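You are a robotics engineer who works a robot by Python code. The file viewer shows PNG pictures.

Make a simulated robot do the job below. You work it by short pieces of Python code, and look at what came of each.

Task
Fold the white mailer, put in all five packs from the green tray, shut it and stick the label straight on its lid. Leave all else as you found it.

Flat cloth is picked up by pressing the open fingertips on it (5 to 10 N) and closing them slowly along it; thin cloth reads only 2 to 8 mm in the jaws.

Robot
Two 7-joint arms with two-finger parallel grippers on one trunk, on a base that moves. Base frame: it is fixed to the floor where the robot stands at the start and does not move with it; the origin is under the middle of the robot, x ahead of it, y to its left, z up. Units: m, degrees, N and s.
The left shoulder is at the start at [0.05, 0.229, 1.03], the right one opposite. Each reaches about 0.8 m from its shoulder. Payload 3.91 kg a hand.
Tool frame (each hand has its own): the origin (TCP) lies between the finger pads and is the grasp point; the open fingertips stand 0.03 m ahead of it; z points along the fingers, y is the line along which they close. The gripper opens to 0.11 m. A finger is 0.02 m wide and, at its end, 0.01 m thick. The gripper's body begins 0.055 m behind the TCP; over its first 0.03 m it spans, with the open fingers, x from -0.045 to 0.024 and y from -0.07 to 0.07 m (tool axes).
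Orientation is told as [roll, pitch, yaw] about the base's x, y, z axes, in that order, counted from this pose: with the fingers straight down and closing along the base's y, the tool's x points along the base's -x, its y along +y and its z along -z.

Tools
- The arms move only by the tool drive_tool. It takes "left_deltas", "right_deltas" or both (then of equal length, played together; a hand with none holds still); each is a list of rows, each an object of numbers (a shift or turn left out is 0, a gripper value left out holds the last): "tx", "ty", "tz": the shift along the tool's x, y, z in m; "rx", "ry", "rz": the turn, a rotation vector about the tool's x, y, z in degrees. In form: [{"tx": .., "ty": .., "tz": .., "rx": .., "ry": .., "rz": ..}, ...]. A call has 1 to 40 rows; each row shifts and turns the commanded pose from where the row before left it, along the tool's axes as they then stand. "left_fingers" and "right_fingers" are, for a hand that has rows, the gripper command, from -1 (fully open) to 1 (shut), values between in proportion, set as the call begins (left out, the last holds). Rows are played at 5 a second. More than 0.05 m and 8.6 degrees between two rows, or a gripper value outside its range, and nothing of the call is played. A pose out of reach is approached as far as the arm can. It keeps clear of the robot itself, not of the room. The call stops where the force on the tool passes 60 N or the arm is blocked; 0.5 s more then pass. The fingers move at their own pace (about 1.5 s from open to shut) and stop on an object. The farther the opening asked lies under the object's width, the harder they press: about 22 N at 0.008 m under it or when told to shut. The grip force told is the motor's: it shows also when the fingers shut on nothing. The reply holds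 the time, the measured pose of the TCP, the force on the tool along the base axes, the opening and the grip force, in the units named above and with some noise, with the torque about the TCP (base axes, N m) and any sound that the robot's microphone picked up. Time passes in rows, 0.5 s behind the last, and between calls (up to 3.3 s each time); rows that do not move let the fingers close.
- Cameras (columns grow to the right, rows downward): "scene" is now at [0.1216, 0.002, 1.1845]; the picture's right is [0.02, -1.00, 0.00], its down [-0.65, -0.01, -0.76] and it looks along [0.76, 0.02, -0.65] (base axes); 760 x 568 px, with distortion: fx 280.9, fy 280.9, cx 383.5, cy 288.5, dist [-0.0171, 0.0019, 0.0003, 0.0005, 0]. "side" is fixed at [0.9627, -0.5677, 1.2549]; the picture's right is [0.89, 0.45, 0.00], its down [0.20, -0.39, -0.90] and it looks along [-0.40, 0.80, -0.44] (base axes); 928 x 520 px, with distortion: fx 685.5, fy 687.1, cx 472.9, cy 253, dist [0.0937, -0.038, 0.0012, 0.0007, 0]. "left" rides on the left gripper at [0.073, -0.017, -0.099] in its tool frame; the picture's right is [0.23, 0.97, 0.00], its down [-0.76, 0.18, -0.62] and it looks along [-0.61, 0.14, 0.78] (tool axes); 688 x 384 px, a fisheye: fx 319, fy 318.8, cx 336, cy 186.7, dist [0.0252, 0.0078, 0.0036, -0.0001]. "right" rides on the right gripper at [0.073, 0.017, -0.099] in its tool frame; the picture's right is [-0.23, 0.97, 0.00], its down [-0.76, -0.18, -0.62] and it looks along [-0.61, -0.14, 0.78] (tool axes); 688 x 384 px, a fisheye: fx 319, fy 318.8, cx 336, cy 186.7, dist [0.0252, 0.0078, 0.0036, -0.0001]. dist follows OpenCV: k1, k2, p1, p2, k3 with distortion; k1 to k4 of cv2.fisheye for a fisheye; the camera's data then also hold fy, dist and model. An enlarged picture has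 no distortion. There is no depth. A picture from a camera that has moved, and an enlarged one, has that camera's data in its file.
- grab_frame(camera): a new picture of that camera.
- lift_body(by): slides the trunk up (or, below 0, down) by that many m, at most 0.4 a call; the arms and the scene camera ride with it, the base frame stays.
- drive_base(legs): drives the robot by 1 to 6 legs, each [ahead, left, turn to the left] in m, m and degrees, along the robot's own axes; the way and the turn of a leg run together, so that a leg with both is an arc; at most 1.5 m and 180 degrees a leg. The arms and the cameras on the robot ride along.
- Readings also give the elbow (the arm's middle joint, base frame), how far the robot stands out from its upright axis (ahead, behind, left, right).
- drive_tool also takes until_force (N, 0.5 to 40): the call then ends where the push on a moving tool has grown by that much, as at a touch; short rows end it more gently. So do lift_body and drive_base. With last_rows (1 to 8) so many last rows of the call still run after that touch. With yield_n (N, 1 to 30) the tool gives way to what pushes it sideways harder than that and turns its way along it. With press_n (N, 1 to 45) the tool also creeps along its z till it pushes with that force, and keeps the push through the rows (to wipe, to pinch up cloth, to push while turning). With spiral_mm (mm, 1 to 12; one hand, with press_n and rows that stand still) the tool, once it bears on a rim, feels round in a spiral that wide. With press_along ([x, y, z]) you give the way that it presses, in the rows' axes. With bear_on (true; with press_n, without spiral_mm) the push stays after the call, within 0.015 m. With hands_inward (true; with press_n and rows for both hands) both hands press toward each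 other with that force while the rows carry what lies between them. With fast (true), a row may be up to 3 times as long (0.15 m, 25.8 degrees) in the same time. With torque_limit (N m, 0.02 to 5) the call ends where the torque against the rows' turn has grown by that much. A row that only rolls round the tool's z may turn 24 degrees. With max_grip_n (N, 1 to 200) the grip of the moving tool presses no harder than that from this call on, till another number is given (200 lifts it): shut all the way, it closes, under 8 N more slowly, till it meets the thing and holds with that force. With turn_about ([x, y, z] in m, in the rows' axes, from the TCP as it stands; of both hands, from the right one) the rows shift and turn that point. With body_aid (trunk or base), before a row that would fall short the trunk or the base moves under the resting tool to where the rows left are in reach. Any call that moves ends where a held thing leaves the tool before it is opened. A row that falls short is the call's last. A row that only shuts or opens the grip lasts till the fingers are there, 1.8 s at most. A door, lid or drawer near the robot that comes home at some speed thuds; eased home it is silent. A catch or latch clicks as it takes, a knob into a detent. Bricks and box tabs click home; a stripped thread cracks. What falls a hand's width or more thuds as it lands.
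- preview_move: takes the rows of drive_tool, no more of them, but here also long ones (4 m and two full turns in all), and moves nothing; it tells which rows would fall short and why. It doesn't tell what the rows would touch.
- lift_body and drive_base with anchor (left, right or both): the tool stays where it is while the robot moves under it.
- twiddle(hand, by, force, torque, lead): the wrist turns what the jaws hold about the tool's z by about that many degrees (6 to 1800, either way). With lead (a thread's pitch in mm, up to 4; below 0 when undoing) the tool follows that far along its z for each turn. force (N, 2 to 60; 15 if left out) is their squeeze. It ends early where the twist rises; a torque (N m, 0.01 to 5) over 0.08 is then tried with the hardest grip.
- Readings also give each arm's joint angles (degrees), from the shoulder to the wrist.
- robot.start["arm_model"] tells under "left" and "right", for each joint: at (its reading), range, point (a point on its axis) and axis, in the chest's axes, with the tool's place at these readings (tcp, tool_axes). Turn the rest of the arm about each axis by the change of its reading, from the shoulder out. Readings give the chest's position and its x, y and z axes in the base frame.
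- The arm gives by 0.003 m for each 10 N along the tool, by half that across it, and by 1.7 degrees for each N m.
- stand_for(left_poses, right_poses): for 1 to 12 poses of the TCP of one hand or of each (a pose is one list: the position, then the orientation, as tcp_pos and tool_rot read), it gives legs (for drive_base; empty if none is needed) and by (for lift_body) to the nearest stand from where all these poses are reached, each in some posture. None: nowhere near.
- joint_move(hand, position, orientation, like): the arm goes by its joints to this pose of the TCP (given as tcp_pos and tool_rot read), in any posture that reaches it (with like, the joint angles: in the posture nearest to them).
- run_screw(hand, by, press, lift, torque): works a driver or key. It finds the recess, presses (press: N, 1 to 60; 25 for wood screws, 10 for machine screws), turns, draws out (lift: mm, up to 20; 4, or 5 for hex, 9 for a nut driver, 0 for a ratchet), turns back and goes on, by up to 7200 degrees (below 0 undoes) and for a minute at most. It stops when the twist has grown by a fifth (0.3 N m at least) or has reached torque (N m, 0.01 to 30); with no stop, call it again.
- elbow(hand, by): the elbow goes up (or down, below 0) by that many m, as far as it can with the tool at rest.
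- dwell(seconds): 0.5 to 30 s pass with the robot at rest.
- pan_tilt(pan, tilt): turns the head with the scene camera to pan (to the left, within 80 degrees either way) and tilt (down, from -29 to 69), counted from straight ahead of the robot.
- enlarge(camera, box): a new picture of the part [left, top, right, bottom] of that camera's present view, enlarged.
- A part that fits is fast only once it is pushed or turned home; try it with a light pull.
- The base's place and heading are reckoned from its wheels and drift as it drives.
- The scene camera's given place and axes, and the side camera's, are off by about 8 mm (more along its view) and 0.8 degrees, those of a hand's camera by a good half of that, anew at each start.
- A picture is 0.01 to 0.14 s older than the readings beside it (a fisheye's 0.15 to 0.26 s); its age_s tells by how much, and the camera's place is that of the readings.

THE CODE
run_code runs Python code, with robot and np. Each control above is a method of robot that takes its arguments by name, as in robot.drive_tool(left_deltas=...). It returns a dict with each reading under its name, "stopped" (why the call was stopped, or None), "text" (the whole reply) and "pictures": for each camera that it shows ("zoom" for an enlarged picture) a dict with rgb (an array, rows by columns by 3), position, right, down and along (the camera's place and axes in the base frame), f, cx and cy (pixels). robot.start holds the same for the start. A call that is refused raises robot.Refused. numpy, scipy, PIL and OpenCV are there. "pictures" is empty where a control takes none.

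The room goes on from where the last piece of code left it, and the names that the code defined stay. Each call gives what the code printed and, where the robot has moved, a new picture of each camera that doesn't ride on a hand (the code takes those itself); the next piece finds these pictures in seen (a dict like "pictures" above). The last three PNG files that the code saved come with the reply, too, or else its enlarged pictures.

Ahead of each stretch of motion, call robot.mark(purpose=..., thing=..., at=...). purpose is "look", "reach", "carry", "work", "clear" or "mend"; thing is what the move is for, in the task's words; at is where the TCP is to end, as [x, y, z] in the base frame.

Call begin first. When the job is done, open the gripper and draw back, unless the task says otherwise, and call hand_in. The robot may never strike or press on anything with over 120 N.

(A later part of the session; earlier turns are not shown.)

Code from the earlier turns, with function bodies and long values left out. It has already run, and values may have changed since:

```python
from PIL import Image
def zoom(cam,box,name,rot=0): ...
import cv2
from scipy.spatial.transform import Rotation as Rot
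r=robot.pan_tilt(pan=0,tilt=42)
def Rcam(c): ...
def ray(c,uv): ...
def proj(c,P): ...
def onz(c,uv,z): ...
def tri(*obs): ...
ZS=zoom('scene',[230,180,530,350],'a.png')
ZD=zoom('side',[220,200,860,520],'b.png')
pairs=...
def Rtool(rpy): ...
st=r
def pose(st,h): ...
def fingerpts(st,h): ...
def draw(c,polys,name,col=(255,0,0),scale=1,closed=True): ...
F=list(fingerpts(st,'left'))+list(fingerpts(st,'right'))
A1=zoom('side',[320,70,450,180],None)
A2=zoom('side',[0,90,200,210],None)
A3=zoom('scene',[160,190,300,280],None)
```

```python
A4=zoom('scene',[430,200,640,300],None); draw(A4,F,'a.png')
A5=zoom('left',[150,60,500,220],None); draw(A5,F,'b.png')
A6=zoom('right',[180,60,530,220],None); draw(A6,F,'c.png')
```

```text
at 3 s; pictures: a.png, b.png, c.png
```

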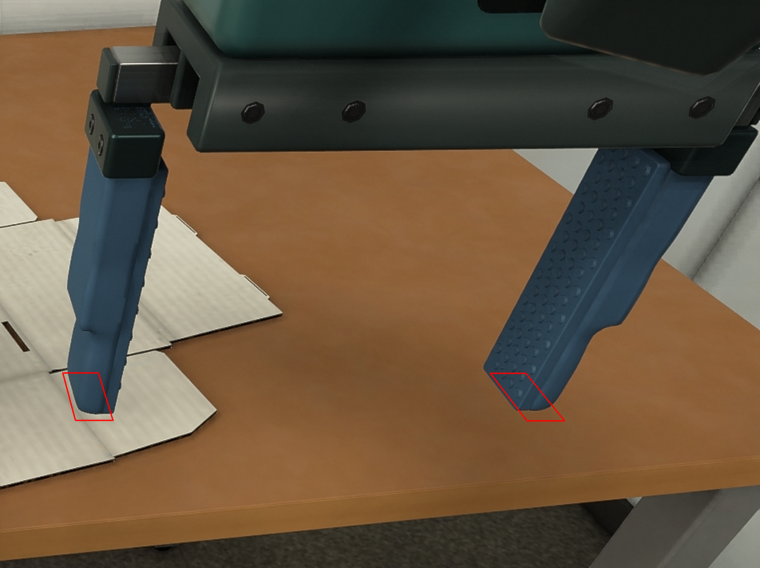

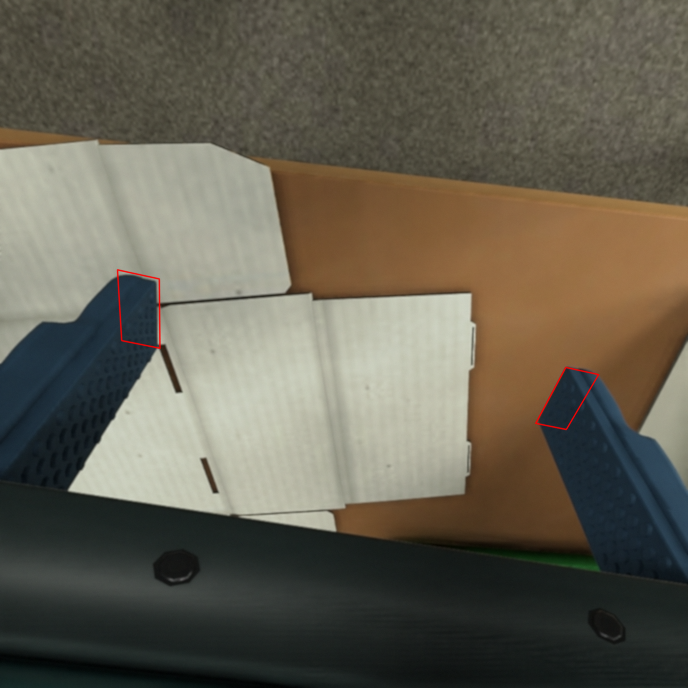

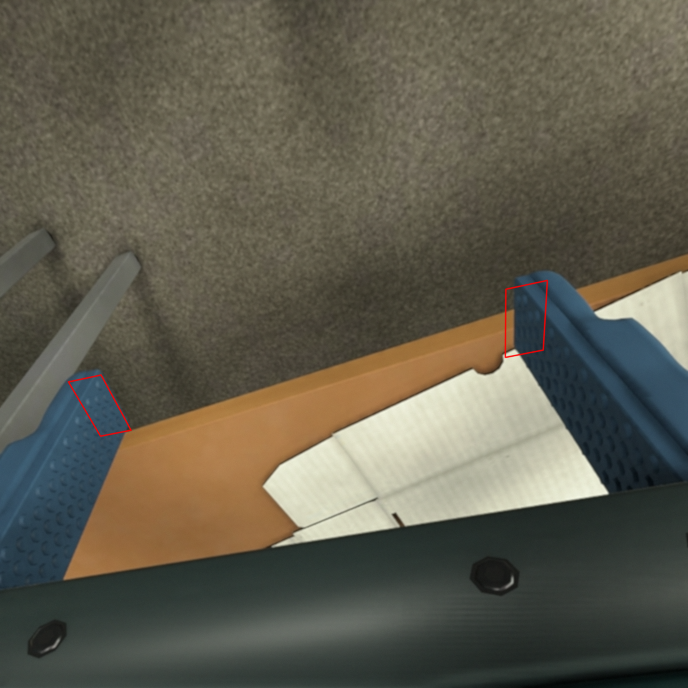

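```python
from scipy.optimize import least_squares
CAL={k:np.zeros(6) for k in ('scene','side','left','right')}
def corr(c,name,cal=None):
    e=(CAL if cal is None else cal)[name]; R=Rcam(c); d=dict(c)
    d['position']=c['position']+R@e[:3]
    R2=R@Rot.from_rotvec(e[3:]).as_matrix()
    d['right'],d['down'],d['along']=R2.T
    return d
fl=fingerpts(st,'left'); fr=fingerpts(st,'right')
# idx [finger -y/+y][0: base +x inner, 1: base -x inner]
KNOWN=[('side',A1,fl[1][1],(545,333)),('side',A1,fl[1][0],(597,340)),('side',A1,fl[0][0],(397,444)),
('side',A2,fr[1][1],(660,305)),('side',A2,fr[1][0],(716,316)),('side',A2,fr[0][0],(312,462)),
('scene',A3,fl[1][1],(207,460)),('scene',A3,fl[1][0],(241,420)),('scene',A3,fl[0][1],(621,455)),
('scene',A4,fr[1][1],(113,413)),('scene',A4,fr[0][1],(518,410)),('scene',A4,fr[0][0],(484,367)),
('left',A5,fl[0][1],(156,281)),('left',A5,fl[0][0],(158,346)),('left',A5,fl[1][1],(567,367)),('left',A5,fl[1][0],(538,423)),
('right',A6,fr[0][1],(98,370)),('right',A6,fr[0][0],(127,424)),('right',A6,fr[1][1],(515,279)),('right',A6,fr[1][0],(515,348))]
PTS={'slotLF':[('scene',ZS,(251,338)),('side',ZD,(304,179)),('left',A5,(172,368))],
'slotLB':[('scene',ZS,(236,280)),('side',ZD,(398,185.5)),('left',A5,(209.5,476))],
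'slotRF':[('scene',ZS,(517,282)),('side',ZD,(232,347.5))],
'slotRB':[('scene',ZS,(479,233)),('side',ZD,(354,359.5))],
'notch':[('scene',ZS,(437,395)),('side',ZD,(141,238)),('right',A6,(489,374))],
'LflapF':[('scene',ZS,(23,413)),('side',ZD,(306,97)),('left',A5,(471,293))],
'LflapB':[('scene',ZS,(34,296)),('side',ZD,(450,106)),('left',A5,(465,493))],
'LwallF':[('scene',ZS,(142,393)),('side',ZD,(283,133)),('left',A5,(312,294))],
'FwallR':[('scene',ZS,(587,369)),('side',ZD,(66,333)),('right',A6,(332,434))],
'FearR':[('scene',ZS,(658,335)),('side',ZD,(41,411)),('right',A6,(263,486)),('scene',A4,(216,410))],
'lidearL':[('scene',ZS,(145,169)),('side',ZD,(674,169))],
'lidearR':[('scene',ZS,(455,123)),('side',ZD,(749,474))],
'baseBR':[('scene',ZS,(470,212)),('side',ZD,(411,370))],
'baseFR':[('side',ZD,(174,346)),('right',A6,(378,498)),('scene',A4,(50,372))],
'baseFL':[('scene',ZS,(253,372)),('side',ZD,(264,174))]}
names=['scene','side','left','right']; keys=list(PTS)
def unpack(x):
    cal={n:x[6*i:6*i+6] for i,n in enumerate(names)}; z=x[24]; P={k:np.r_[x[25+2*i:27+2*i],z] for i,k in enumerate(keys)}
    return cal,z,P
def resid(x):
    cal,z,P=unpack(x); out=[]
    for n,c,p,uv in KNOWN:
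        cc=corr(c,n,cal); dist=np.linalg.norm(p-c['position']); s=np.hypot(1.5,0.0008*c['f']/dist)
        out+=list((proj(cc,p)[0]-uv)/s)
    for k in keys:
        for n,c,uv in PTS[k]: out+=list((proj(corr(c,n,cal),P[k])[0]-uv)/1.2)
    for n in names:
        s=1 if n in('scene','side') else 0.55
        out+=list(cal[n][:3]/(np.array([.005,.005,.008])*s))+list(cal[n][3:]/(np.radians(0.5)*s))
    return np.array(out)
x0=np.r_[np.zeros(24),0.808,np.concatenate([onz(PTS[k][0][1],PTS[k][0][2],0.808)[0,:2] for k in keys])]
sol=least_squares(resid,x0,x_scale=0.01)
cal,zb,P=unpack(sol.x); print(sol.cost,len(sol.fun),zb, np.sqrt(np.linalg.inv(sol.jac.T@sol.jac)[24,24]))
for n in names: print(n,cal[n][:3]*1000,np.degrees(cal[n][3:]))
print(np.round(sol.fun,1))
for k in keys: print(k,P[k])
CAL=cal
```

```text
29.660907122474814 144 0.8027428049472501 0.0006400284961921182
scene [ -0.5016   3.9166 -11.1215] [ 0.5026 -0.7168  0.3278]
side [ 2.2641  2.9173 -1.2468] [-0.3732 -0.0531  0.1014]
left [ 0.4551 -0.268   0.7497] [-0.0341 -0.2772 -0.0129]
right [-0.1522  1.3849  4.244 ] [ 0.0785 -0.2542  0.0981]
[-0.6  0.2  0.3  0.7  0.5  0.7 -1.1 -0.5 -1.  -0.3  1.  -0.6  0.3  0.   1.2 -1.3 -1.4  1.1  1.1  0.   0.2  0.4 -0.2 -0.4  0.8 -0.8  0.5  0.7  0.2  0.  -0.2
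  0.1  0.  -0.4  0.7  0.6  0.1 -0.2 -0.3  0.5 -0.5 -0.1 -0.1 -0.5 -0.5  0.2  0.1 -0.6 -0.   0.1  0.2 -0.4  0.2  0.1  0.1 -0.1  0.6  0.   0.2 -0.5 -1.2  0.
 -0.7  3.1  0.5 -0.3  0.3  0.8  1.6 -0.1 -0.1 -0.4  0.2  0.3 -0.5 -0.6  0.1  0.7 -0.2  0.8  1.  -0.9 -0.6 -0.  -0.3  0.  -0.3  0.4  0.2  0.1  0.8 -0.2  0.9
 -0.5 -0.3 -0.2  0.1  0.4  0.1 -0.2 -0.1 -0.1 -1.  -0.6 -0.3  0.6 -0.1  0.2  0.   0.1  0.4 -0.6 -1.1  0.1 -0.3  0.2 -0.2 -1.4 -1.1 -0.8 -0.1  0.8 -1.4  1.
 -1.4  0.7  0.5  0.6 -0.2 -0.7 -0.1  0.2  0.2 -0.1  0.2 -0.1 -1.  -0.  -0.1  0.5  1.   0.3 -0.9  0.4]
slotLF [0.5517 0.1239 0.8027]
slotLB [0.6339 0.1498 0.8027]
slotRF [ 0.6269 -0.107   0.8027]
slotRB [ 0.7087 -0.0803  0.8027]
notch [ 0.4847 -0.0271  0.8027]
LflapF [0.4667 0.2803 0.8027]
LflapB [0.61   0.3273 0.8027]
LwallF [0.487  0.1972 0.8027]
FwallR [ 0.5125 -0.1467  0.8027]
FearR [ 0.5531 -0.2144  0.8027]
lidearL [0.8487 0.2912 0.8027]
lidearR [ 0.9658 -0.0704  0.8027]
baseBR [ 0.7484 -0.0737  0.8027]
baseFR [ 0.5896 -0.1231  0.8027]
baseFL [0.5127 0.116  0.8027]
at 3 s; pictures: none, as the robot has not moved
```

```python
cen=np.mean([P[k] for k in('slotLF','slotLB','slotRF','slotRB')],0)
vv=(P['slotLF']+P['slotLB']-P['slotRF']-P['slotRB']); yaw0=np.degrees(np.arctan2(-vv[0],vv[1])); print(cen,yaw0)
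def shot(cam,box=None):
    if box is None: c=robot.grab_frame(camera=cam)['pictures'][cam]
    else: c=robot.enlarge(camera=cam,box=box)['pictures']['zoom']
    return corr(c,cam)
def rect(c,cen,yaw,z,ur,vr,res=0.0005,grid=0.02,name=None):
    a=np.radians(yaw); U=np.array([np.cos(a),np.sin(a),0]); V=np.array([-np.sin(a),np.cos(a),0])
    us=np.arange(ur[1],ur[0],-res); vs=np.arange(vr[1],vr[0],-res)
    G=np.r_[cen[:2],z]+us[:,None,None]*U+vs[None,:,None]*V
    uv=proj(c,G.reshape(-1,3)).reshape(len(us),len(vs),2).astype(np.float32)
    im=cv2.remap(c['rgb'],uv[...,0],uv[...,1],cv2.INTER_CUBIC)
    if grid:
        for u in np.arange(np.ceil(ur[0]/grid)*grid,ur[1],grid):
            y=int(round((ur[1]-u)/res)); cv2.line(im,(0,y),(8,y),(255,0,0),1); cv2.putText(im,'%d'%round(u*1000),(10,y+4),0,0.35,(255,0,0),1)
            for v in np.arange(np.ceil(vr[0]/grid)*grid,vr[1],grid):
                x=int(round((vr[1]-v)/res)); cv2.circle(im,(x,y),1,(255,0,0),-1)
        for v in np.arange(np.ceil(vr[0]/grid)*grid,vr[1],grid):
            x=int(round((vr[1]-v)/res)); cv2.line(im,(x,0),(x,8),(255,0,0),1); cv2.putText(im,'%d'%round(v*1000),(x-12,20),0,0.35,(255,0,0),1)
    if name: Image.fromarray(im).save(name)
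    return im
rect(corr(ZD,'side'),cen,yaw0,zb,(-0.2,0.42),(-0.32,0.32),name='a.png');
rect(corr(ZS,'scene'),cen,yaw0,zb,(-0.2,0.42),(-0.32,0.32),name='b.png');
```

```text
[0.6303 0.0216 0.8027] 18.037086725782398
at 3 s; pictures: a.png, b.png
```

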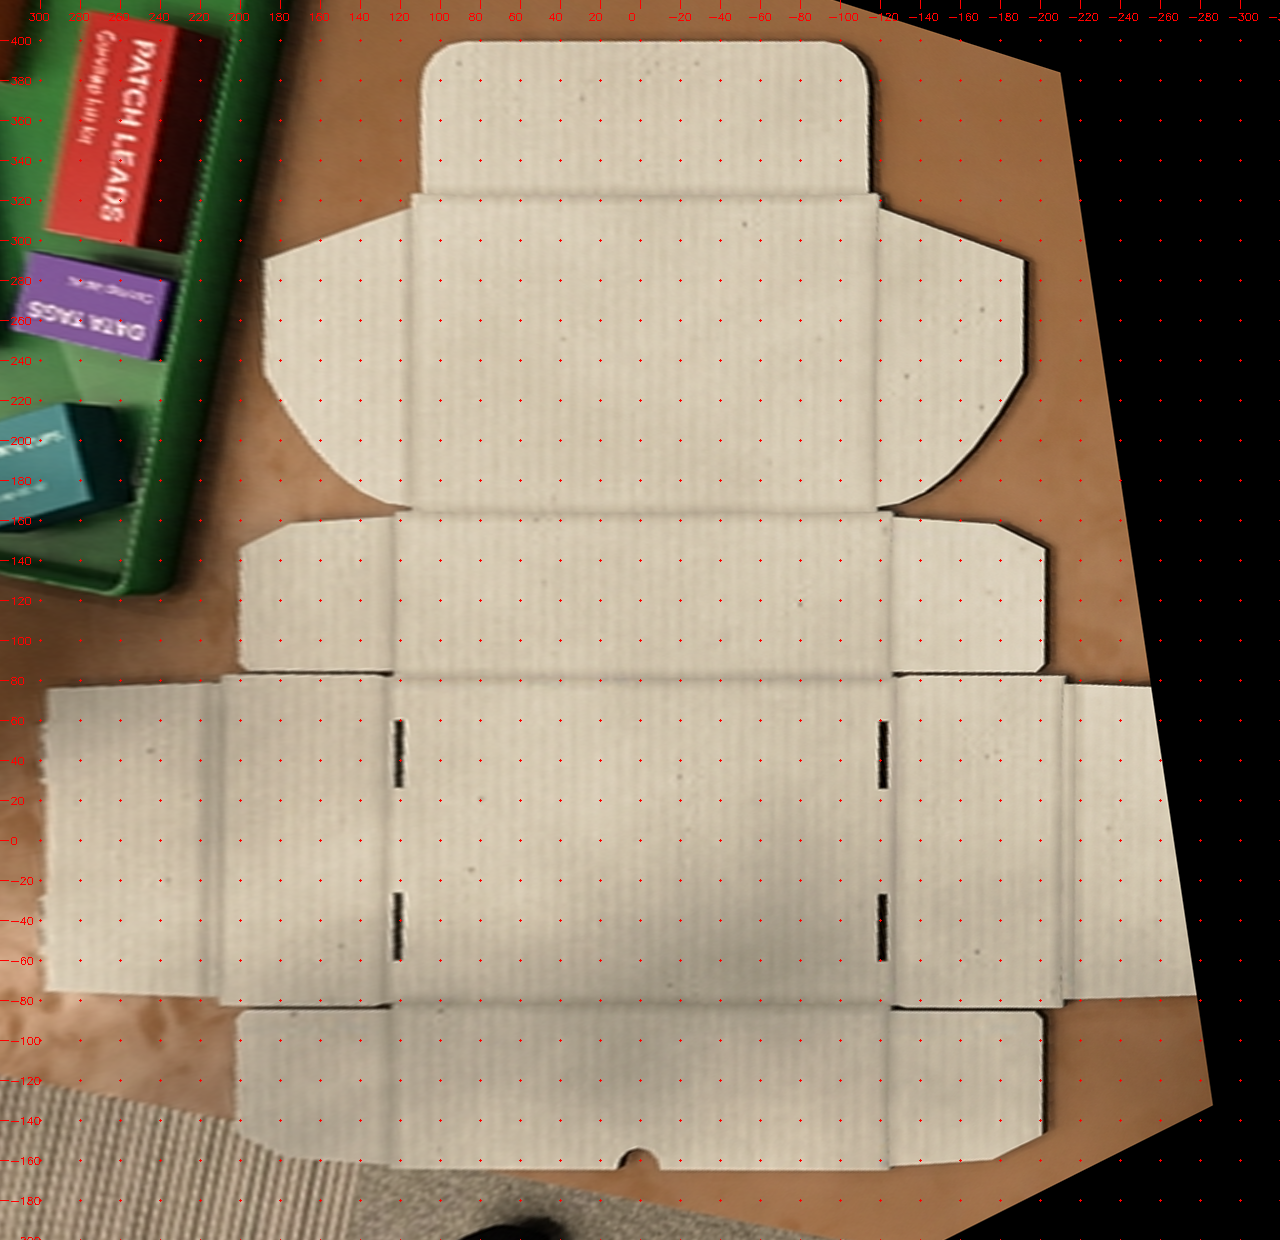

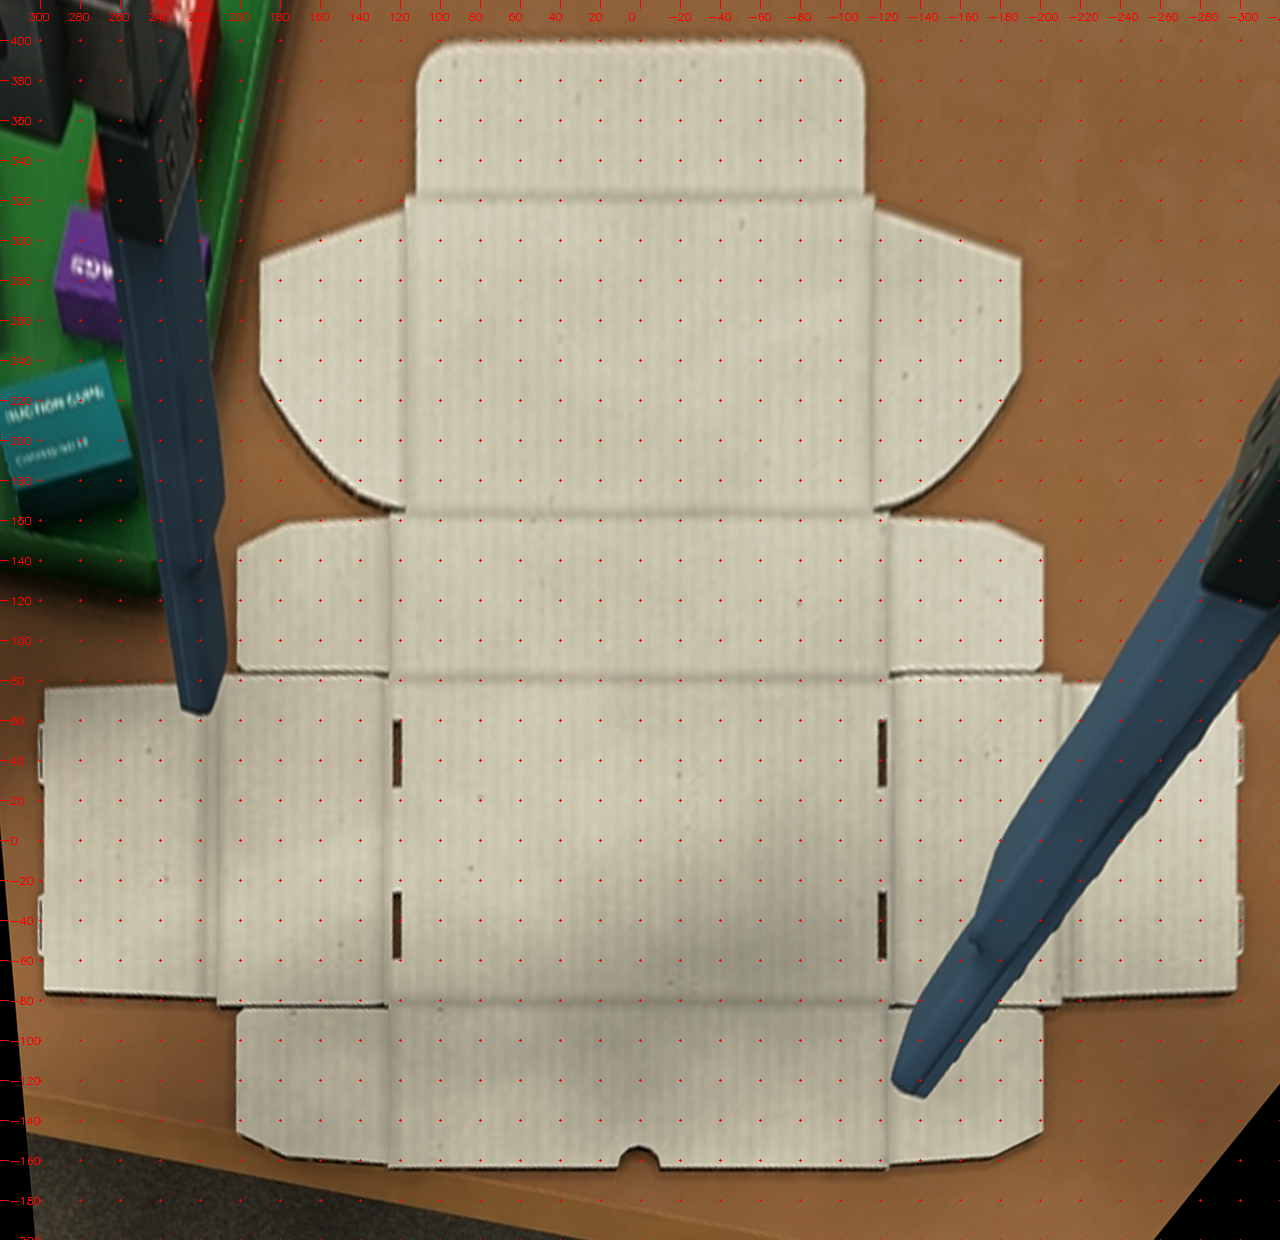

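```python
c=shot('side',[0,150,400,520]); Image.fromarray(c['rgb']).save('a.png'); CB=c
cs=shot('side'); sc=shot('scene')
rect(cs,np.zeros(3),0,0.80,(0.35,1.2),(-0.3,1.15),res=0.001,grid=0.05,name='b.png');
rect(sc,np.zeros(3),0,0.80,(0.35,1.2),(-0.7,0.8),res=0.001,grid=0.05,name='c.png');
```

```text
at 3 s; pictures: a.png, b.png, c.png
```

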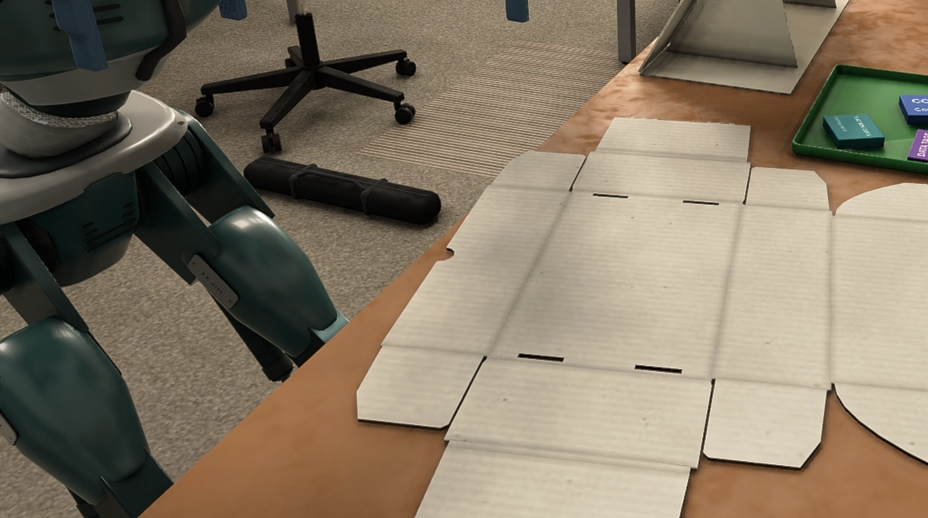

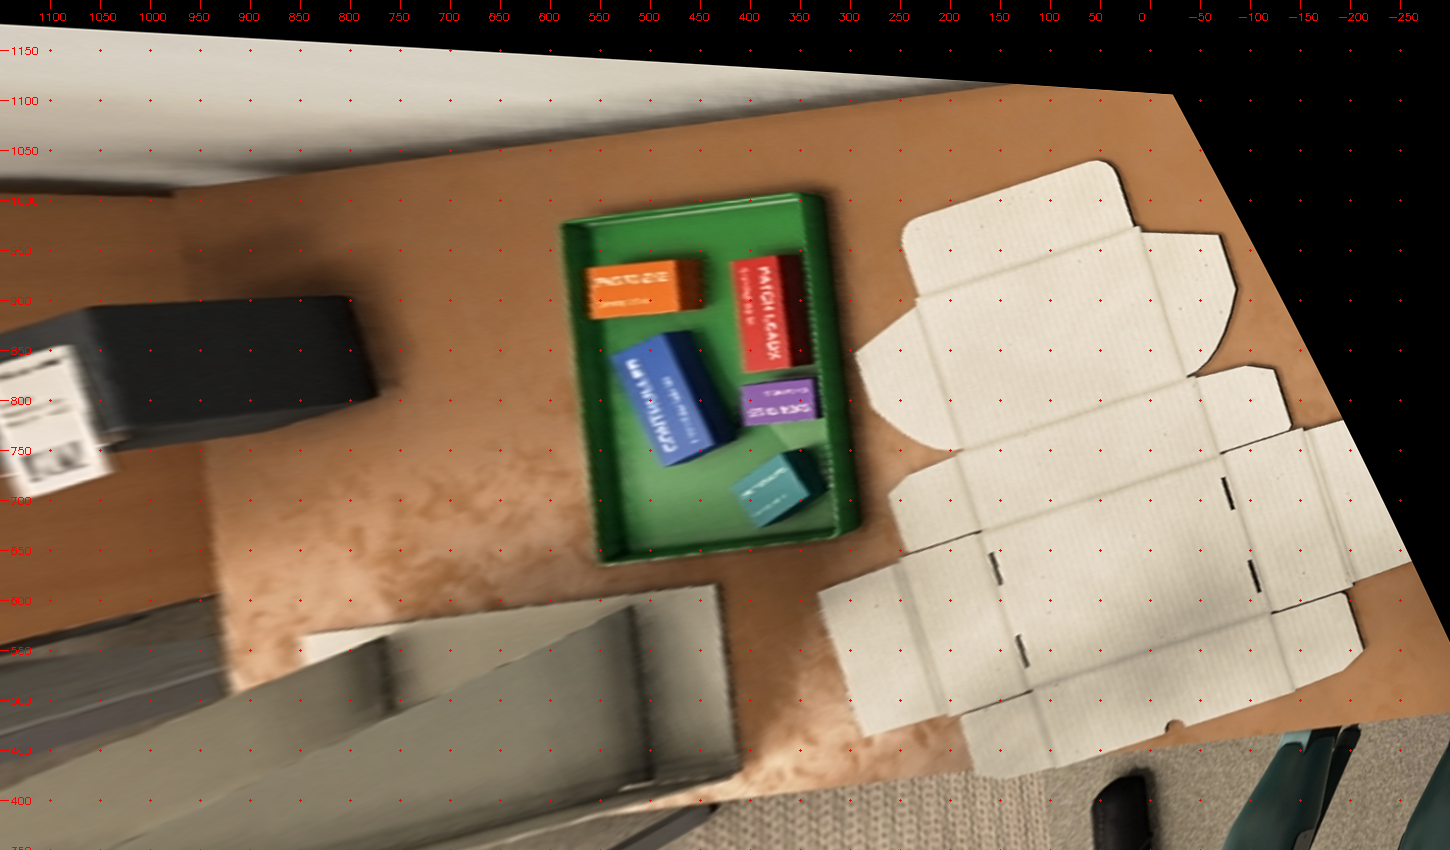

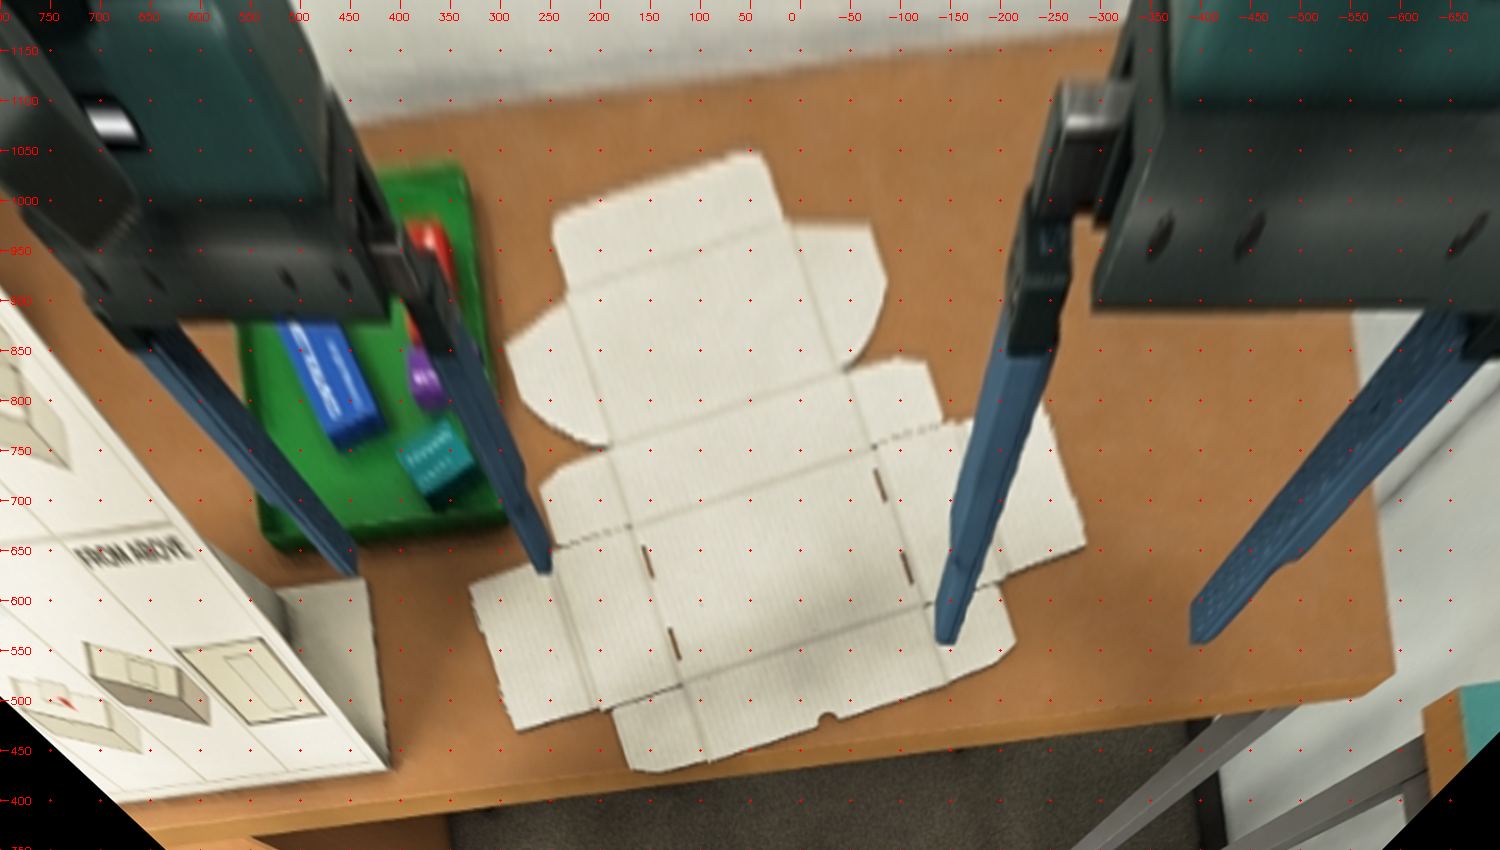

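```python
def onplane(c,uv,p0,n):
    d=ray(c,uv); n=np.array(n,float); t=((np.array(p0)-c['position'])@n)/(d@n); return c['position']+d*t[:,None]
a=np.radians(5); nS=np.array([-np.sin(a),np.cos(a),0])
print(onz(cs,[(449,202),(557,216),(600,146)],0.80))
print(onplane(cs,[(536,53)],[0.425,0.412,0.8],nS), onplane(cs,[(590,17)],[0.39,0.84,0.8],nS))
zoom('side',[420,0,640,230],'a.png')
AM=robot.start['arm_model']
def fk(h,q,allp=False):
    m=AM[h]; R=np.eye(3); t=np.zeros(3); pts=[]
    for i in range(7):
        p=np.array(m['point'][i]); ax=np.array(m['axis'][i]); ax=ax/np.linalg.norm(ax)
        pts.append(R@p+t)
        Ri=Rot.from_rotvec(ax*np.radians(q[i]-m['at'][i])).as_matrix()
        t=R@(p-Ri@p)+t; R=R@Ri
    tcp=R@np.array(m['tcp'])+t; Rt=R@np.array(m['tool_axes']).T
    return (tcp,Rt,np.array(pts)) if allp else (tcp,Rt)
for h in('left','right'):
    p,R,pts=fk(h,st[h+'_joint angles'],True); print(p+st['chest position'],st[h+'_tcp_pos'],np.linalg.norm(pts[3]-pts[1]),np.linalg.norm(pts[5]-pts[3]))
    q=np.array(st[h+'_joint angles']); q[3]=2; p,R,pts=fk(h,q,True); print(np.linalg.norm(pts[5]-pts[1]))
    q[3]=144; p,R,pts=fk(h,q,True); print(np.linalg.norm(pts[5]-pts[1]))
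```

```text
[[0.4276 0.4126 0.8   ]
 [0.619  0.4377 0.8   ]
 [0.5686 0.8384 0.8   ]]
[[0.5748 0.4251 1.0618]] [[0.5205 0.8514 1.058 ]]
[0.4354 0.218  0.9797] [0.4364, 0.2173, 0.978] 0.31063473735523073 0.3007069328325015
0.6106347100868628
0.22678496051107552
[ 0.3273 -0.1295  1.0351] [0.3289, -0.1286, 1.0351] 0.3106414981828075 0.3006526402300483
0.610586628324592
0.22678140163522553
at 3 s; pictures: a.png
```

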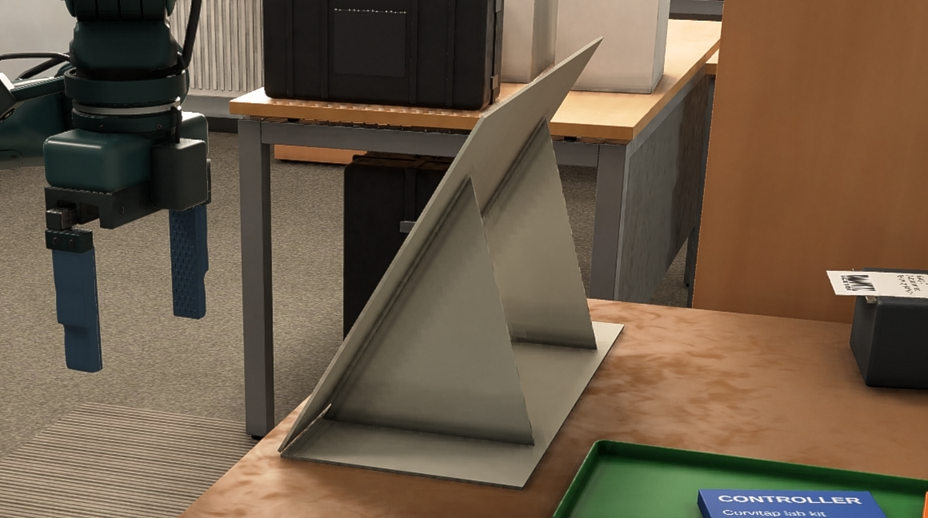

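```python
ZT=0.7998
BOX={'c':np.array([cen[0],cen[1],ZT]),'yaw':yaw0}
def RB(): return Rot.from_euler('z',BOX['yaw'],degrees=True).as_matrix()
def W(p): return BOX['c']+RB()@(np.array(p,float)/1000)      # box mm -> base m
def B(p): return (RB().T@(np.array(p,float)-BOX['c']))*1000
def rot(ax,d):
    v={'u':[1,0,0],'v':[0,1,0],'z':[0,0,1]}[ax] if isinstance(ax,str) else np.array(ax)/np.linalg.norm(ax)
    return Rot.from_rotvec(np.array(v,float)*np.radians(d)).as_matrix()
DOWN=np.diag([-1.,1,-1])
def ori(yaw=0,fwd=0,left=0):
    # box-frame tool orientation: spin yaw, then fingers tipped toward +u by fwd, then toward +v by left
    return rot('u',left)@rot('v',-fwd)@rot('z',yaw)@DOWN
def rpy(R): return Rot.from_matrix(R@DOWN).as_euler('xyz',degrees=True)
def ik(h,p,R,chest,q0,w=0.002):
    cp,cR=chest; pl=cR.T@(p-cp); Rl=cR.T@R; rg=np.array(AM[h]['range'])
    def f(q):
        t,Rt=fk(h,q); return np.r_[(t-pl),0.2*Rot.from_matrix(Rt@Rl.T).as_rotvec(),w*np.radians(q-q0)]
    q0=np.clip(np.array(q0,float),rg[:,0]+.01,rg[:,1]-.01)
    s=least_squares(f,q0,bounds=(rg[:,0],rg[:,1]),x_scale=30,max_nfev=60)
    return s.x,np.linalg.norm(s.fun[:6])
def chest_of(x,y,hd,z): return np.array([x,y,z]),rot('z',hd)
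keysR={'front':([-150,-70,30],ori(-90,8)),'front2':([-20,-70,90],ori(-90,8)),'back0':([232,-180,28],ori(0,28,8)),'fork':([81,-140,165],ori(-90,0,80)),'fork120':([40,-140,155],ori(-90,0,80)),'side':([0,-280,30],ori(0,0,8)),'sidetop':([0,-120,190],ori(0)),'in':([0,-100,38],ori(0))}
keysL={'hold':([0,70,30],ori(-90,0,-25)),'side':([0,280,30],ori(0,0,-8)),'sidetop':([0,120,190],ori(0)),'in':([0,100,38],ori(0))}
for d,hd,z in((0.41,18,1.10),(0.41,18,1.17),(0.43,12,1.14)):
    c=BOX['c'][:2]-d*np.array([np.cos(np.radians(hd)),np.sin(np.radians(hd))]); ch=chest_of(*c,hd,z); print(d,hd,z,c)
    for h,ks in(('right',keysR),('left',keysL)):
        for k,(p,R) in ks.items():
            q,e=ik(h,W(p),RB()@R,ch,st[h+'_joint angles']); pts=fk(h,q,True)[2]
            print('  ',h,k,np.round(q),round(e*1000,1),np.round(ch[1]@pts[3]+ch[0],2))
print(onz(sc,[(530,433),(577,455),(150,483)],0.0))
```

```text
0.41 18 1.1 [ 0.2404 -0.1051]
   right front [  55.   28.  -80.  138. -125.  109.   11.] 0.1 [ 0.62 -0.36  0.94]
   right front2 [  74.   29.  -77.  117. -109.  100.   -6.] 0.0 [ 0.66 -0.35  1.03]
   right back0 [  76.   33.  -87.   73. -114.   57. -132.] 0.0 [ 0.66 -0.37  1.04]
   right fork [ 54.  52. -57.  89. -35.  61. -81.] 0.0 [ 0.6  -0.48  0.99]
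   right fork120 [ 52.  59. -61.  99. -30.  55. -84.] 0.0 [ 0.58 -0.51  1.  ]
   right side [  70.   66.  -82.  111.  -95.   78. -136.] 0.0 [ 0.57 -0.53  1.05]
   right sidetop [  89.   36.  -74.  110.  -85.  105. -106.] 0.0 [ 0.66 -0.38  1.1 ]
   right in [  76.   34.  -87.  108. -103.   89. -105.] 0.0 [ 0.66 -0.37  1.04]
   left hold [ 63.  41. -75. 110.  80. -71. -25.] 0.0 [0.37 0.38 0.99]
   left side [ 65.  66. -75. 111.  83. -81.  44.] 0.0 [0.26 0.43 1.04]
   left sidetop [  85.   34.  -69.  110.   92. -108.   75.] 0.0 [0.42 0.36 1.08]
   left in [ 69.  33. -79. 108.  73. -95.  73.] 0.0 [0.41 0.35 1.01]
0.41 18 1.17 [ 0.2404 -0.1051]
   right front [  45.   30.  -85.  132. -140.  102.    4.] 0.1 [ 0.59 -0.38  0.97]
   right front2 [  64.   29.  -79.  115. -120.   96.   -9.] 0.1 [ 0.64 -0.36  1.05]
   right back0 [  71.   30.  -90.   66. -117.   49. -133.] 0.0 [ 0.65 -0.36  1.08]
   right fork [ 47.  48. -56.  83. -36.  63. -89.] 0.0 [ 0.59 -0.46  1.03]
   right fork120 [ 43.  54. -59.  93. -33.  57. -93.] 0.0 [ 0.57 -0.49  1.04]
   right side [  64.   63.  -87.  106. -101.   69. -137.] 0.0 [ 0.58 -0.52  1.1 ]
   right sidetop [  83.   37.  -80.  112.  -93.   98. -106.] 0.0 [ 0.66 -0.39  1.14]
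   right in [  70.   32.  -92.  104. -110.   82. -107.] 0.0 [ 0.65 -0.37  1.08]
   left hold [ 58.  40. -82. 105.  75. -62. -29.] 0.1 [0.37 0.37 1.04]
   left side [ 58.  63. -79. 106.  77. -72.  43.] 0.0 [0.27 0.42 1.09]
   left sidetop [  77.   36.  -73.  112.   84. -102.   73.] 0.0 [0.41 0.37 1.12]
   left in [ 63.  32. -83. 104.  66. -88.  71.] 0.0 [0.4  0.34 1.05]
0.43 12 1.14 [ 0.2097 -0.0678]
   right front [  52.   34.  -82.  133. -131.  100.   -4.] 0.1 [ 0.55 -0.39  0.98]
   right front2 [  70.   29.  -79.  111. -114.   94.  -18.] 0.0 [ 0.59 -0.36  1.05]
   right back0 [  74.   22.  -88.   53. -107.   50. -149.] 0.1 [ 0.6  -0.32  1.06]
   right fork [ 54.  39. -54.  70. -40.  74. -86.] 0.0 [ 0.55 -0.42  1.  ]
   right fork120 [ 50.  47. -57.  82. -36.  69. -88.] 0.0 [ 0.53 -0.45  1.01]
   right side [  68.   57.  -83.   96.  -96.   76. -148.] 0.0 [ 0.53 -0.49  1.07]
   right sidetop [  86.   34.  -78.  103.  -91.  100. -117.] 0.0 [ 0.6  -0.38  1.13]
   right in [  74.   31.  -90.   99. -105.   84. -117.] 0.0 [ 0.6  -0.36  1.06]
   left hold [ 61.  40. -80. 106.  75. -64. -21.] 0.1 [0.39 0.39 1.02]
   left side [ 60.  66. -78. 112.  78. -75.  51.] 0.0 [0.28 0.46 1.07]
   left sidetop [  81.   35.  -71.  109.   87. -105.   79.] 0.0 [0.43 0.38 1.1 ]
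   left in [ 65.  32. -81. 104.  69. -91.  76.] 0.0 [0.43 0.36 1.03]
[[ 0.5674 -0.5709  0.    ]
 [ 0.4858 -0.7199  0.    ]
 [ 0.3857  0.87    0.    ]]
at 3 s; pictures: none, as the robot has not moved
```

```python
robot.mark(purpose='reach',thing='white mailer',at=[0.4364,0.2173,1.108])
st=robot.lift_body(by=0.13); print(st['text'])
c=shot('side',[0,60,330,520]); Image.fromarray(c['rgb']).save('a.png'); CB=c
```

```text
t: 5.2
left_tcp_pos: [0.4361, 0.2184, 1.109]
left_tool_rot: [0.1, 0.1, -0.1]
left_contact_force: [0.6, -0.4, -0.6]
left_moment: [0.02, 0.0, 0.02]
left_finger_gap: 0.1098
left_grip_force: 0.0
left_joint angles: [90.3, 45.9, -64.4, 103.1, 96.5, -115.1, 58.7]
left_elbow: [0.2786, 0.4412, 1.1697]
right_tcp_pos: [0.3274, -0.1298, 1.1639]
right_tool_rot: [0.0, 0.1, 0.0]
right_contact_force: [-0.4, -0.4, 0.5]
right_moment: [-0.01, 0.03, 0.02]
right_finger_gap: 0.11
right_grip_force: 0.0
right_joint angles: [100.9, 36.0, -62.2, 117.0, -64.6, 115.2, -91.0]
right_elbow: [0.3058, -0.3949, 1.219]
trunk travel left (down, up): [-0.38, 0.123]
robot x, y, heading: [0.0033, 0.0011, 0.2]
stands out: [0.483, 0.295, 0.51, 0.466]
chest position: [-0.0013, -0.0006, 1.1605]
chest axes: [[1.0, 0.0, -0.0002], [0.0, 1.0, 0.0], [0.0002, 0.0, 1.0]]
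head pan, tilt: [0.1, 42.1]
at 5 s; pictures: scene, side, a.png
```

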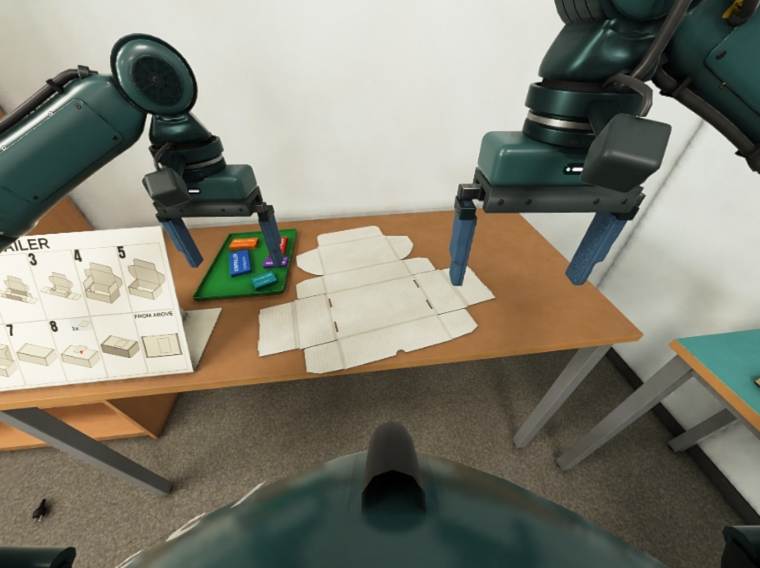

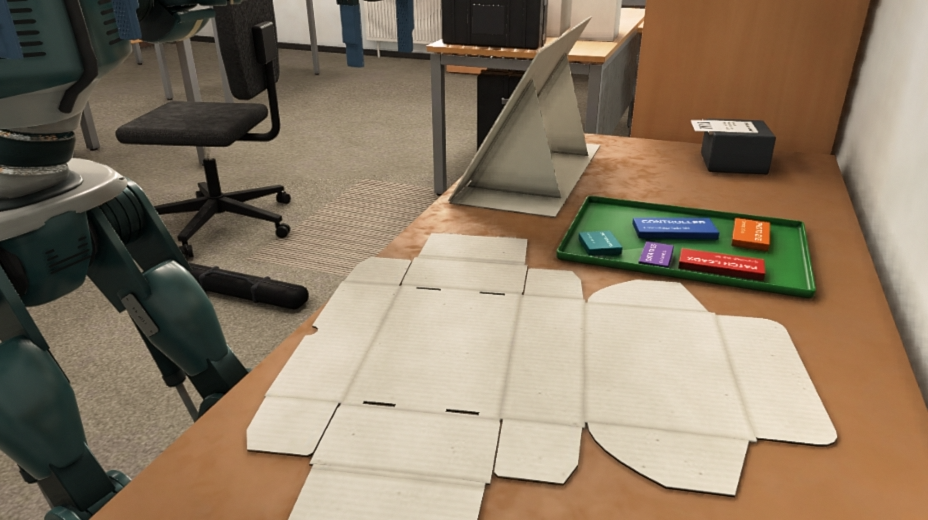

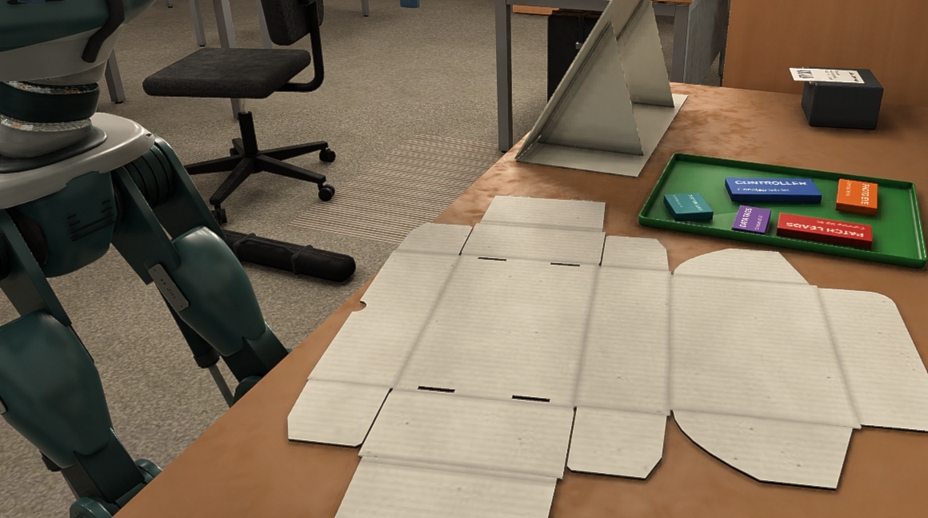

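```python
cs=shot('side')
for y in (0.10,0.15): print(y, onplane(cs,[(128,182),(150,205),(200,290),(228,345),(246,372)],[0,y,0],[0,1,0]))
for y in (-0.10,-0.15): print(y, onplane(cs,[(45,365),(80,440),(130,485)],[0,y,0],[0,1,0]))
print(onplane(cs,[(92,262),(90,205),(98,90)],[0,0,0],[0,1,0]))
TS=shot('scene',[185,220,305,305]); Image.fromarray(TS['rgb']).save('a.png')
TD=shot('side',[550,180,825,305]); Image.fromarray(TD['rgb']).save('b.png')
c=shot('scene',[0,225,200,395]); Image.fromarray(c['rgb']).save('c.png')
```

```text
0.1 [[0.0374 0.1    0.8753]
 [0.0744 0.1    0.8441]
 [0.1448 0.1    0.7116]
 [0.184  0.1    0.6189]
 [0.2138 0.1    0.5749]]
0.15 [[-0.032   0.15    0.8471]
 [ 0.0077  0.15    0.8135]
 [ 0.0834  0.15    0.6711]
 [ 0.1256  0.15    0.5715]
 [ 0.1576  0.15    0.5242]]
-0.1 [[ 0.0518 -0.1     0.6689]
 [ 0.0788 -0.1     0.5431]
 [ 0.1675 -0.1     0.4923]]
-0.15 [[ 0.1493 -0.15    0.7312]
 [ 0.1734 -0.15    0.6188]
 [ 0.2527 -0.15    0.5734]]
[[0.0573 0.     0.7877]
 [0.0876 0.     0.883 ]
 [0.1637 0.     1.0496]]
at 5 s; pictures: a.png, b.png, c.png
```

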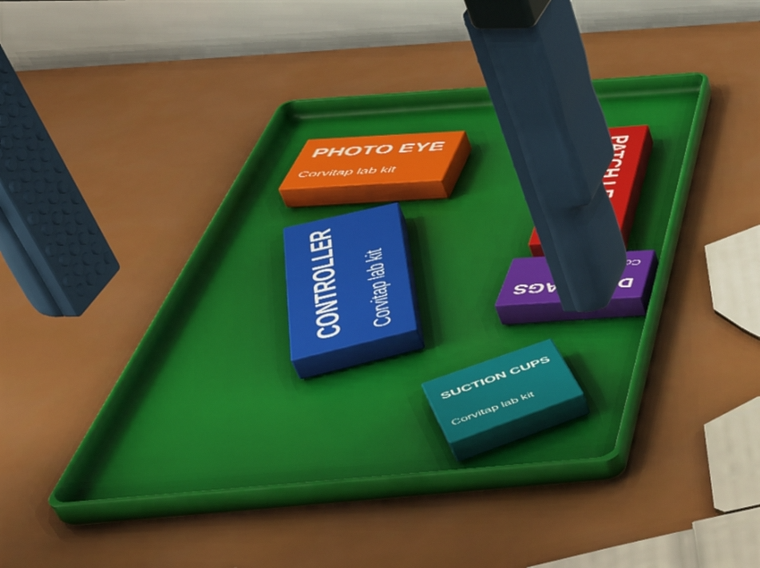

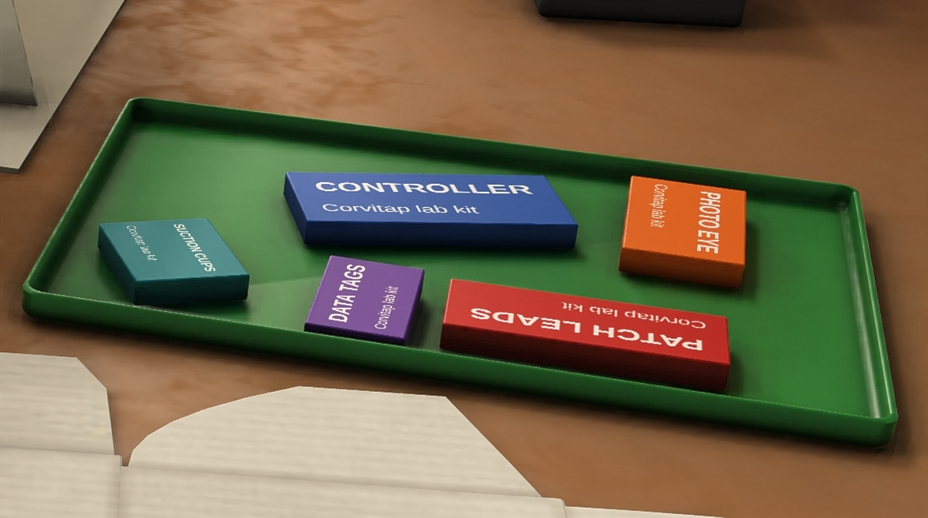

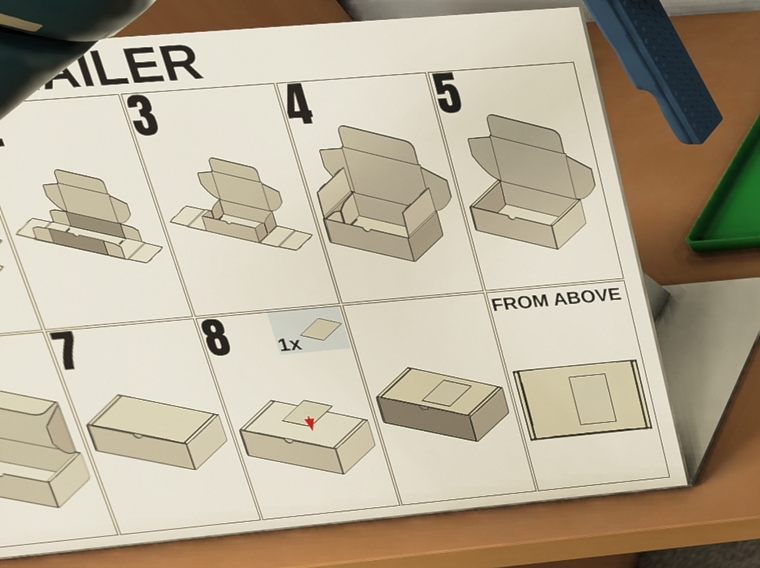

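```python
pk={'orange':[((446,181),(621,248)),((467,130),(743,266)),((306,139),(745,190)),((279,189),(631,176))],
'blue':[((417,333),(305,222)),((398,202),(578,225)),((283,227),(544,174)),((292,362),(286,172))],
'teal':[((584,392),(136,279)),((550,339),(249,275)),((422,383),(206,218)),((449,445),(98,223))],
'purple':[((644,300),(305,324)),((654,250),(406,337)),((512,258),(424,268)),((496,306),(330,255))],
'red':[((649,126),(729,364)),((529,243),(450,278))]}
PK0={}
for k,v in pk.items():
    T=[tri((TS,a),(TD,b)) for a,b in v]; Q=np.array([t[0] for t in T]); z=Q[:,2].mean()
    if k=='red': Q=onz(TD,[(442,323),(729,364),(727,316),(450,278)],z)
    PK0[k]=Q; e=np.roll(Q,-1,0)-Q
    print(k,Q.mean(0),np.linalg.norm(e,axis=1)*1000,np.degrees(np.arctan2(e[:,1],e[:,0])),[round(t[1][0]*1000,1) for t in T])
TRAY0=np.array([tri((TS,a),(TD,b))[0] for a,b in(((620,463),(25,285)),((706,76),(895,415)),((283,103),(852,188)),((52,500),(131,100)))]); print(TRAY0)
robot.mark(purpose='reach',thing='white mailer',at=[0.586,0.235,1.108])
# arc leg: chord is turned by half the heading change
dx,dy,th=0.2266-0.0033,-0.094-0.0011,15.8
a=np.radians(th/2+0.2); k=np.radians(th/2)/np.sin(np.radians(th/2))
leg=[k*(dx*np.cos(a)+dy*np.sin(a)),k*(-dx*np.sin(a)+dy*np.cos(a)),th]; print(leg)
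st=robot.drive_base(legs=[[float(x) for x in leg]]); print(st['text'])
```

```text
orange [0.9132 0.4827 0.8141] [49.7197 86.3022 49.3468 85.7846] [   6.1781   95.163  -173.2121  -85.0941] [np.float64(0.2), np.float64(0.5), np.float64(0.4), np.float64(0.4)]
blue [0.8058 0.4552 0.8139] [120.0575  55.2454 118.8945  54.7885] [  24.281   114.7753 -155.4986  -66.4394] [np.float64(0.2), np.float64(0.3), np.float64(0.2), np.float64(0.3)]
teal [0.7183 0.35   0.8148] [49.6485 58.3249 49.3141 60.2874] [  34.7784  124.2635 -147.476   -56.0532] [np.float64(0.0), np.float64(0.1), np.float64(0.3), np.float64(0.2)]
purple [0.8042 0.3416 0.8143] [40.0107 69.0281 39.3703 69.2989] [   7.3447   95.9125 -173.0115  -84.6006] [np.float64(0.7), np.float64(0.4), np.float64(0.1), np.float64(0.0)]
red [0.8892 0.3585 0.8145] [109.1141  44.3175 109.4267  44.2854] [   7.3331   96.9575 -172.6506  -82.6384] [np.float64(0.3), np.float64(0.4)]
[[0.673  0.2857 0.8129]
 [1.006  0.3278 0.8125]
 [0.9776 0.5608 0.811 ]
 [0.6463 0.5179 0.8127]]
[np.float64(0.2083320545528177), np.float64(-0.12601339264751682), 15.8]
t: 7.3
left_tcp_pos: [0.5766, 0.2337, 1.1089]
left_tool_rot: [0.0, 0.0, 15.7]
left_contact_force: [-0.2, -0.4, -0.8]
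left_moment: [0.01, 0.02, 0.01]
left_finger_gap: 0.1098
left_grip_force: 0.1
left_joint angles: [90.4, 45.9, -64.3, 103.1, 96.6, -115.1, 58.7]
left_elbow: [0.3664, 0.4048, 1.1709]
right_tcp_pos: [0.5675, -0.1296, 1.1636]
right_tool_rot: [-0.1, 0.0, 15.8]
right_contact_force: [-0.2, -0.5, 0.4]
right_moment: [0.01, -0.02, -0.01]
right_finger_gap: 0.11
right_grip_force: 0.0
right_joint angles: [101.0, 36.0, -62.2, 116.9, -64.5, 115.2, -91.0]
right_elbow: [0.6196, -0.3958, 1.2192]
trunk travel left (down, up): [-0.379, 0.124]
robot x, y, heading: [0.216, -0.0966, 15.9]
stands out: [0.483, 0.295, 0.51, 0.466]
chest position: [0.2171, -0.0947, 1.1588]
chest axes: [[0.9621, 0.2728, -0.0003], [-0.2728, 0.9621, 0.0002], [0.0004, -0.0001, 1.0]]
head pan, tilt: [0.1, 42.1]
at 7 s; pictures: scene, side
```

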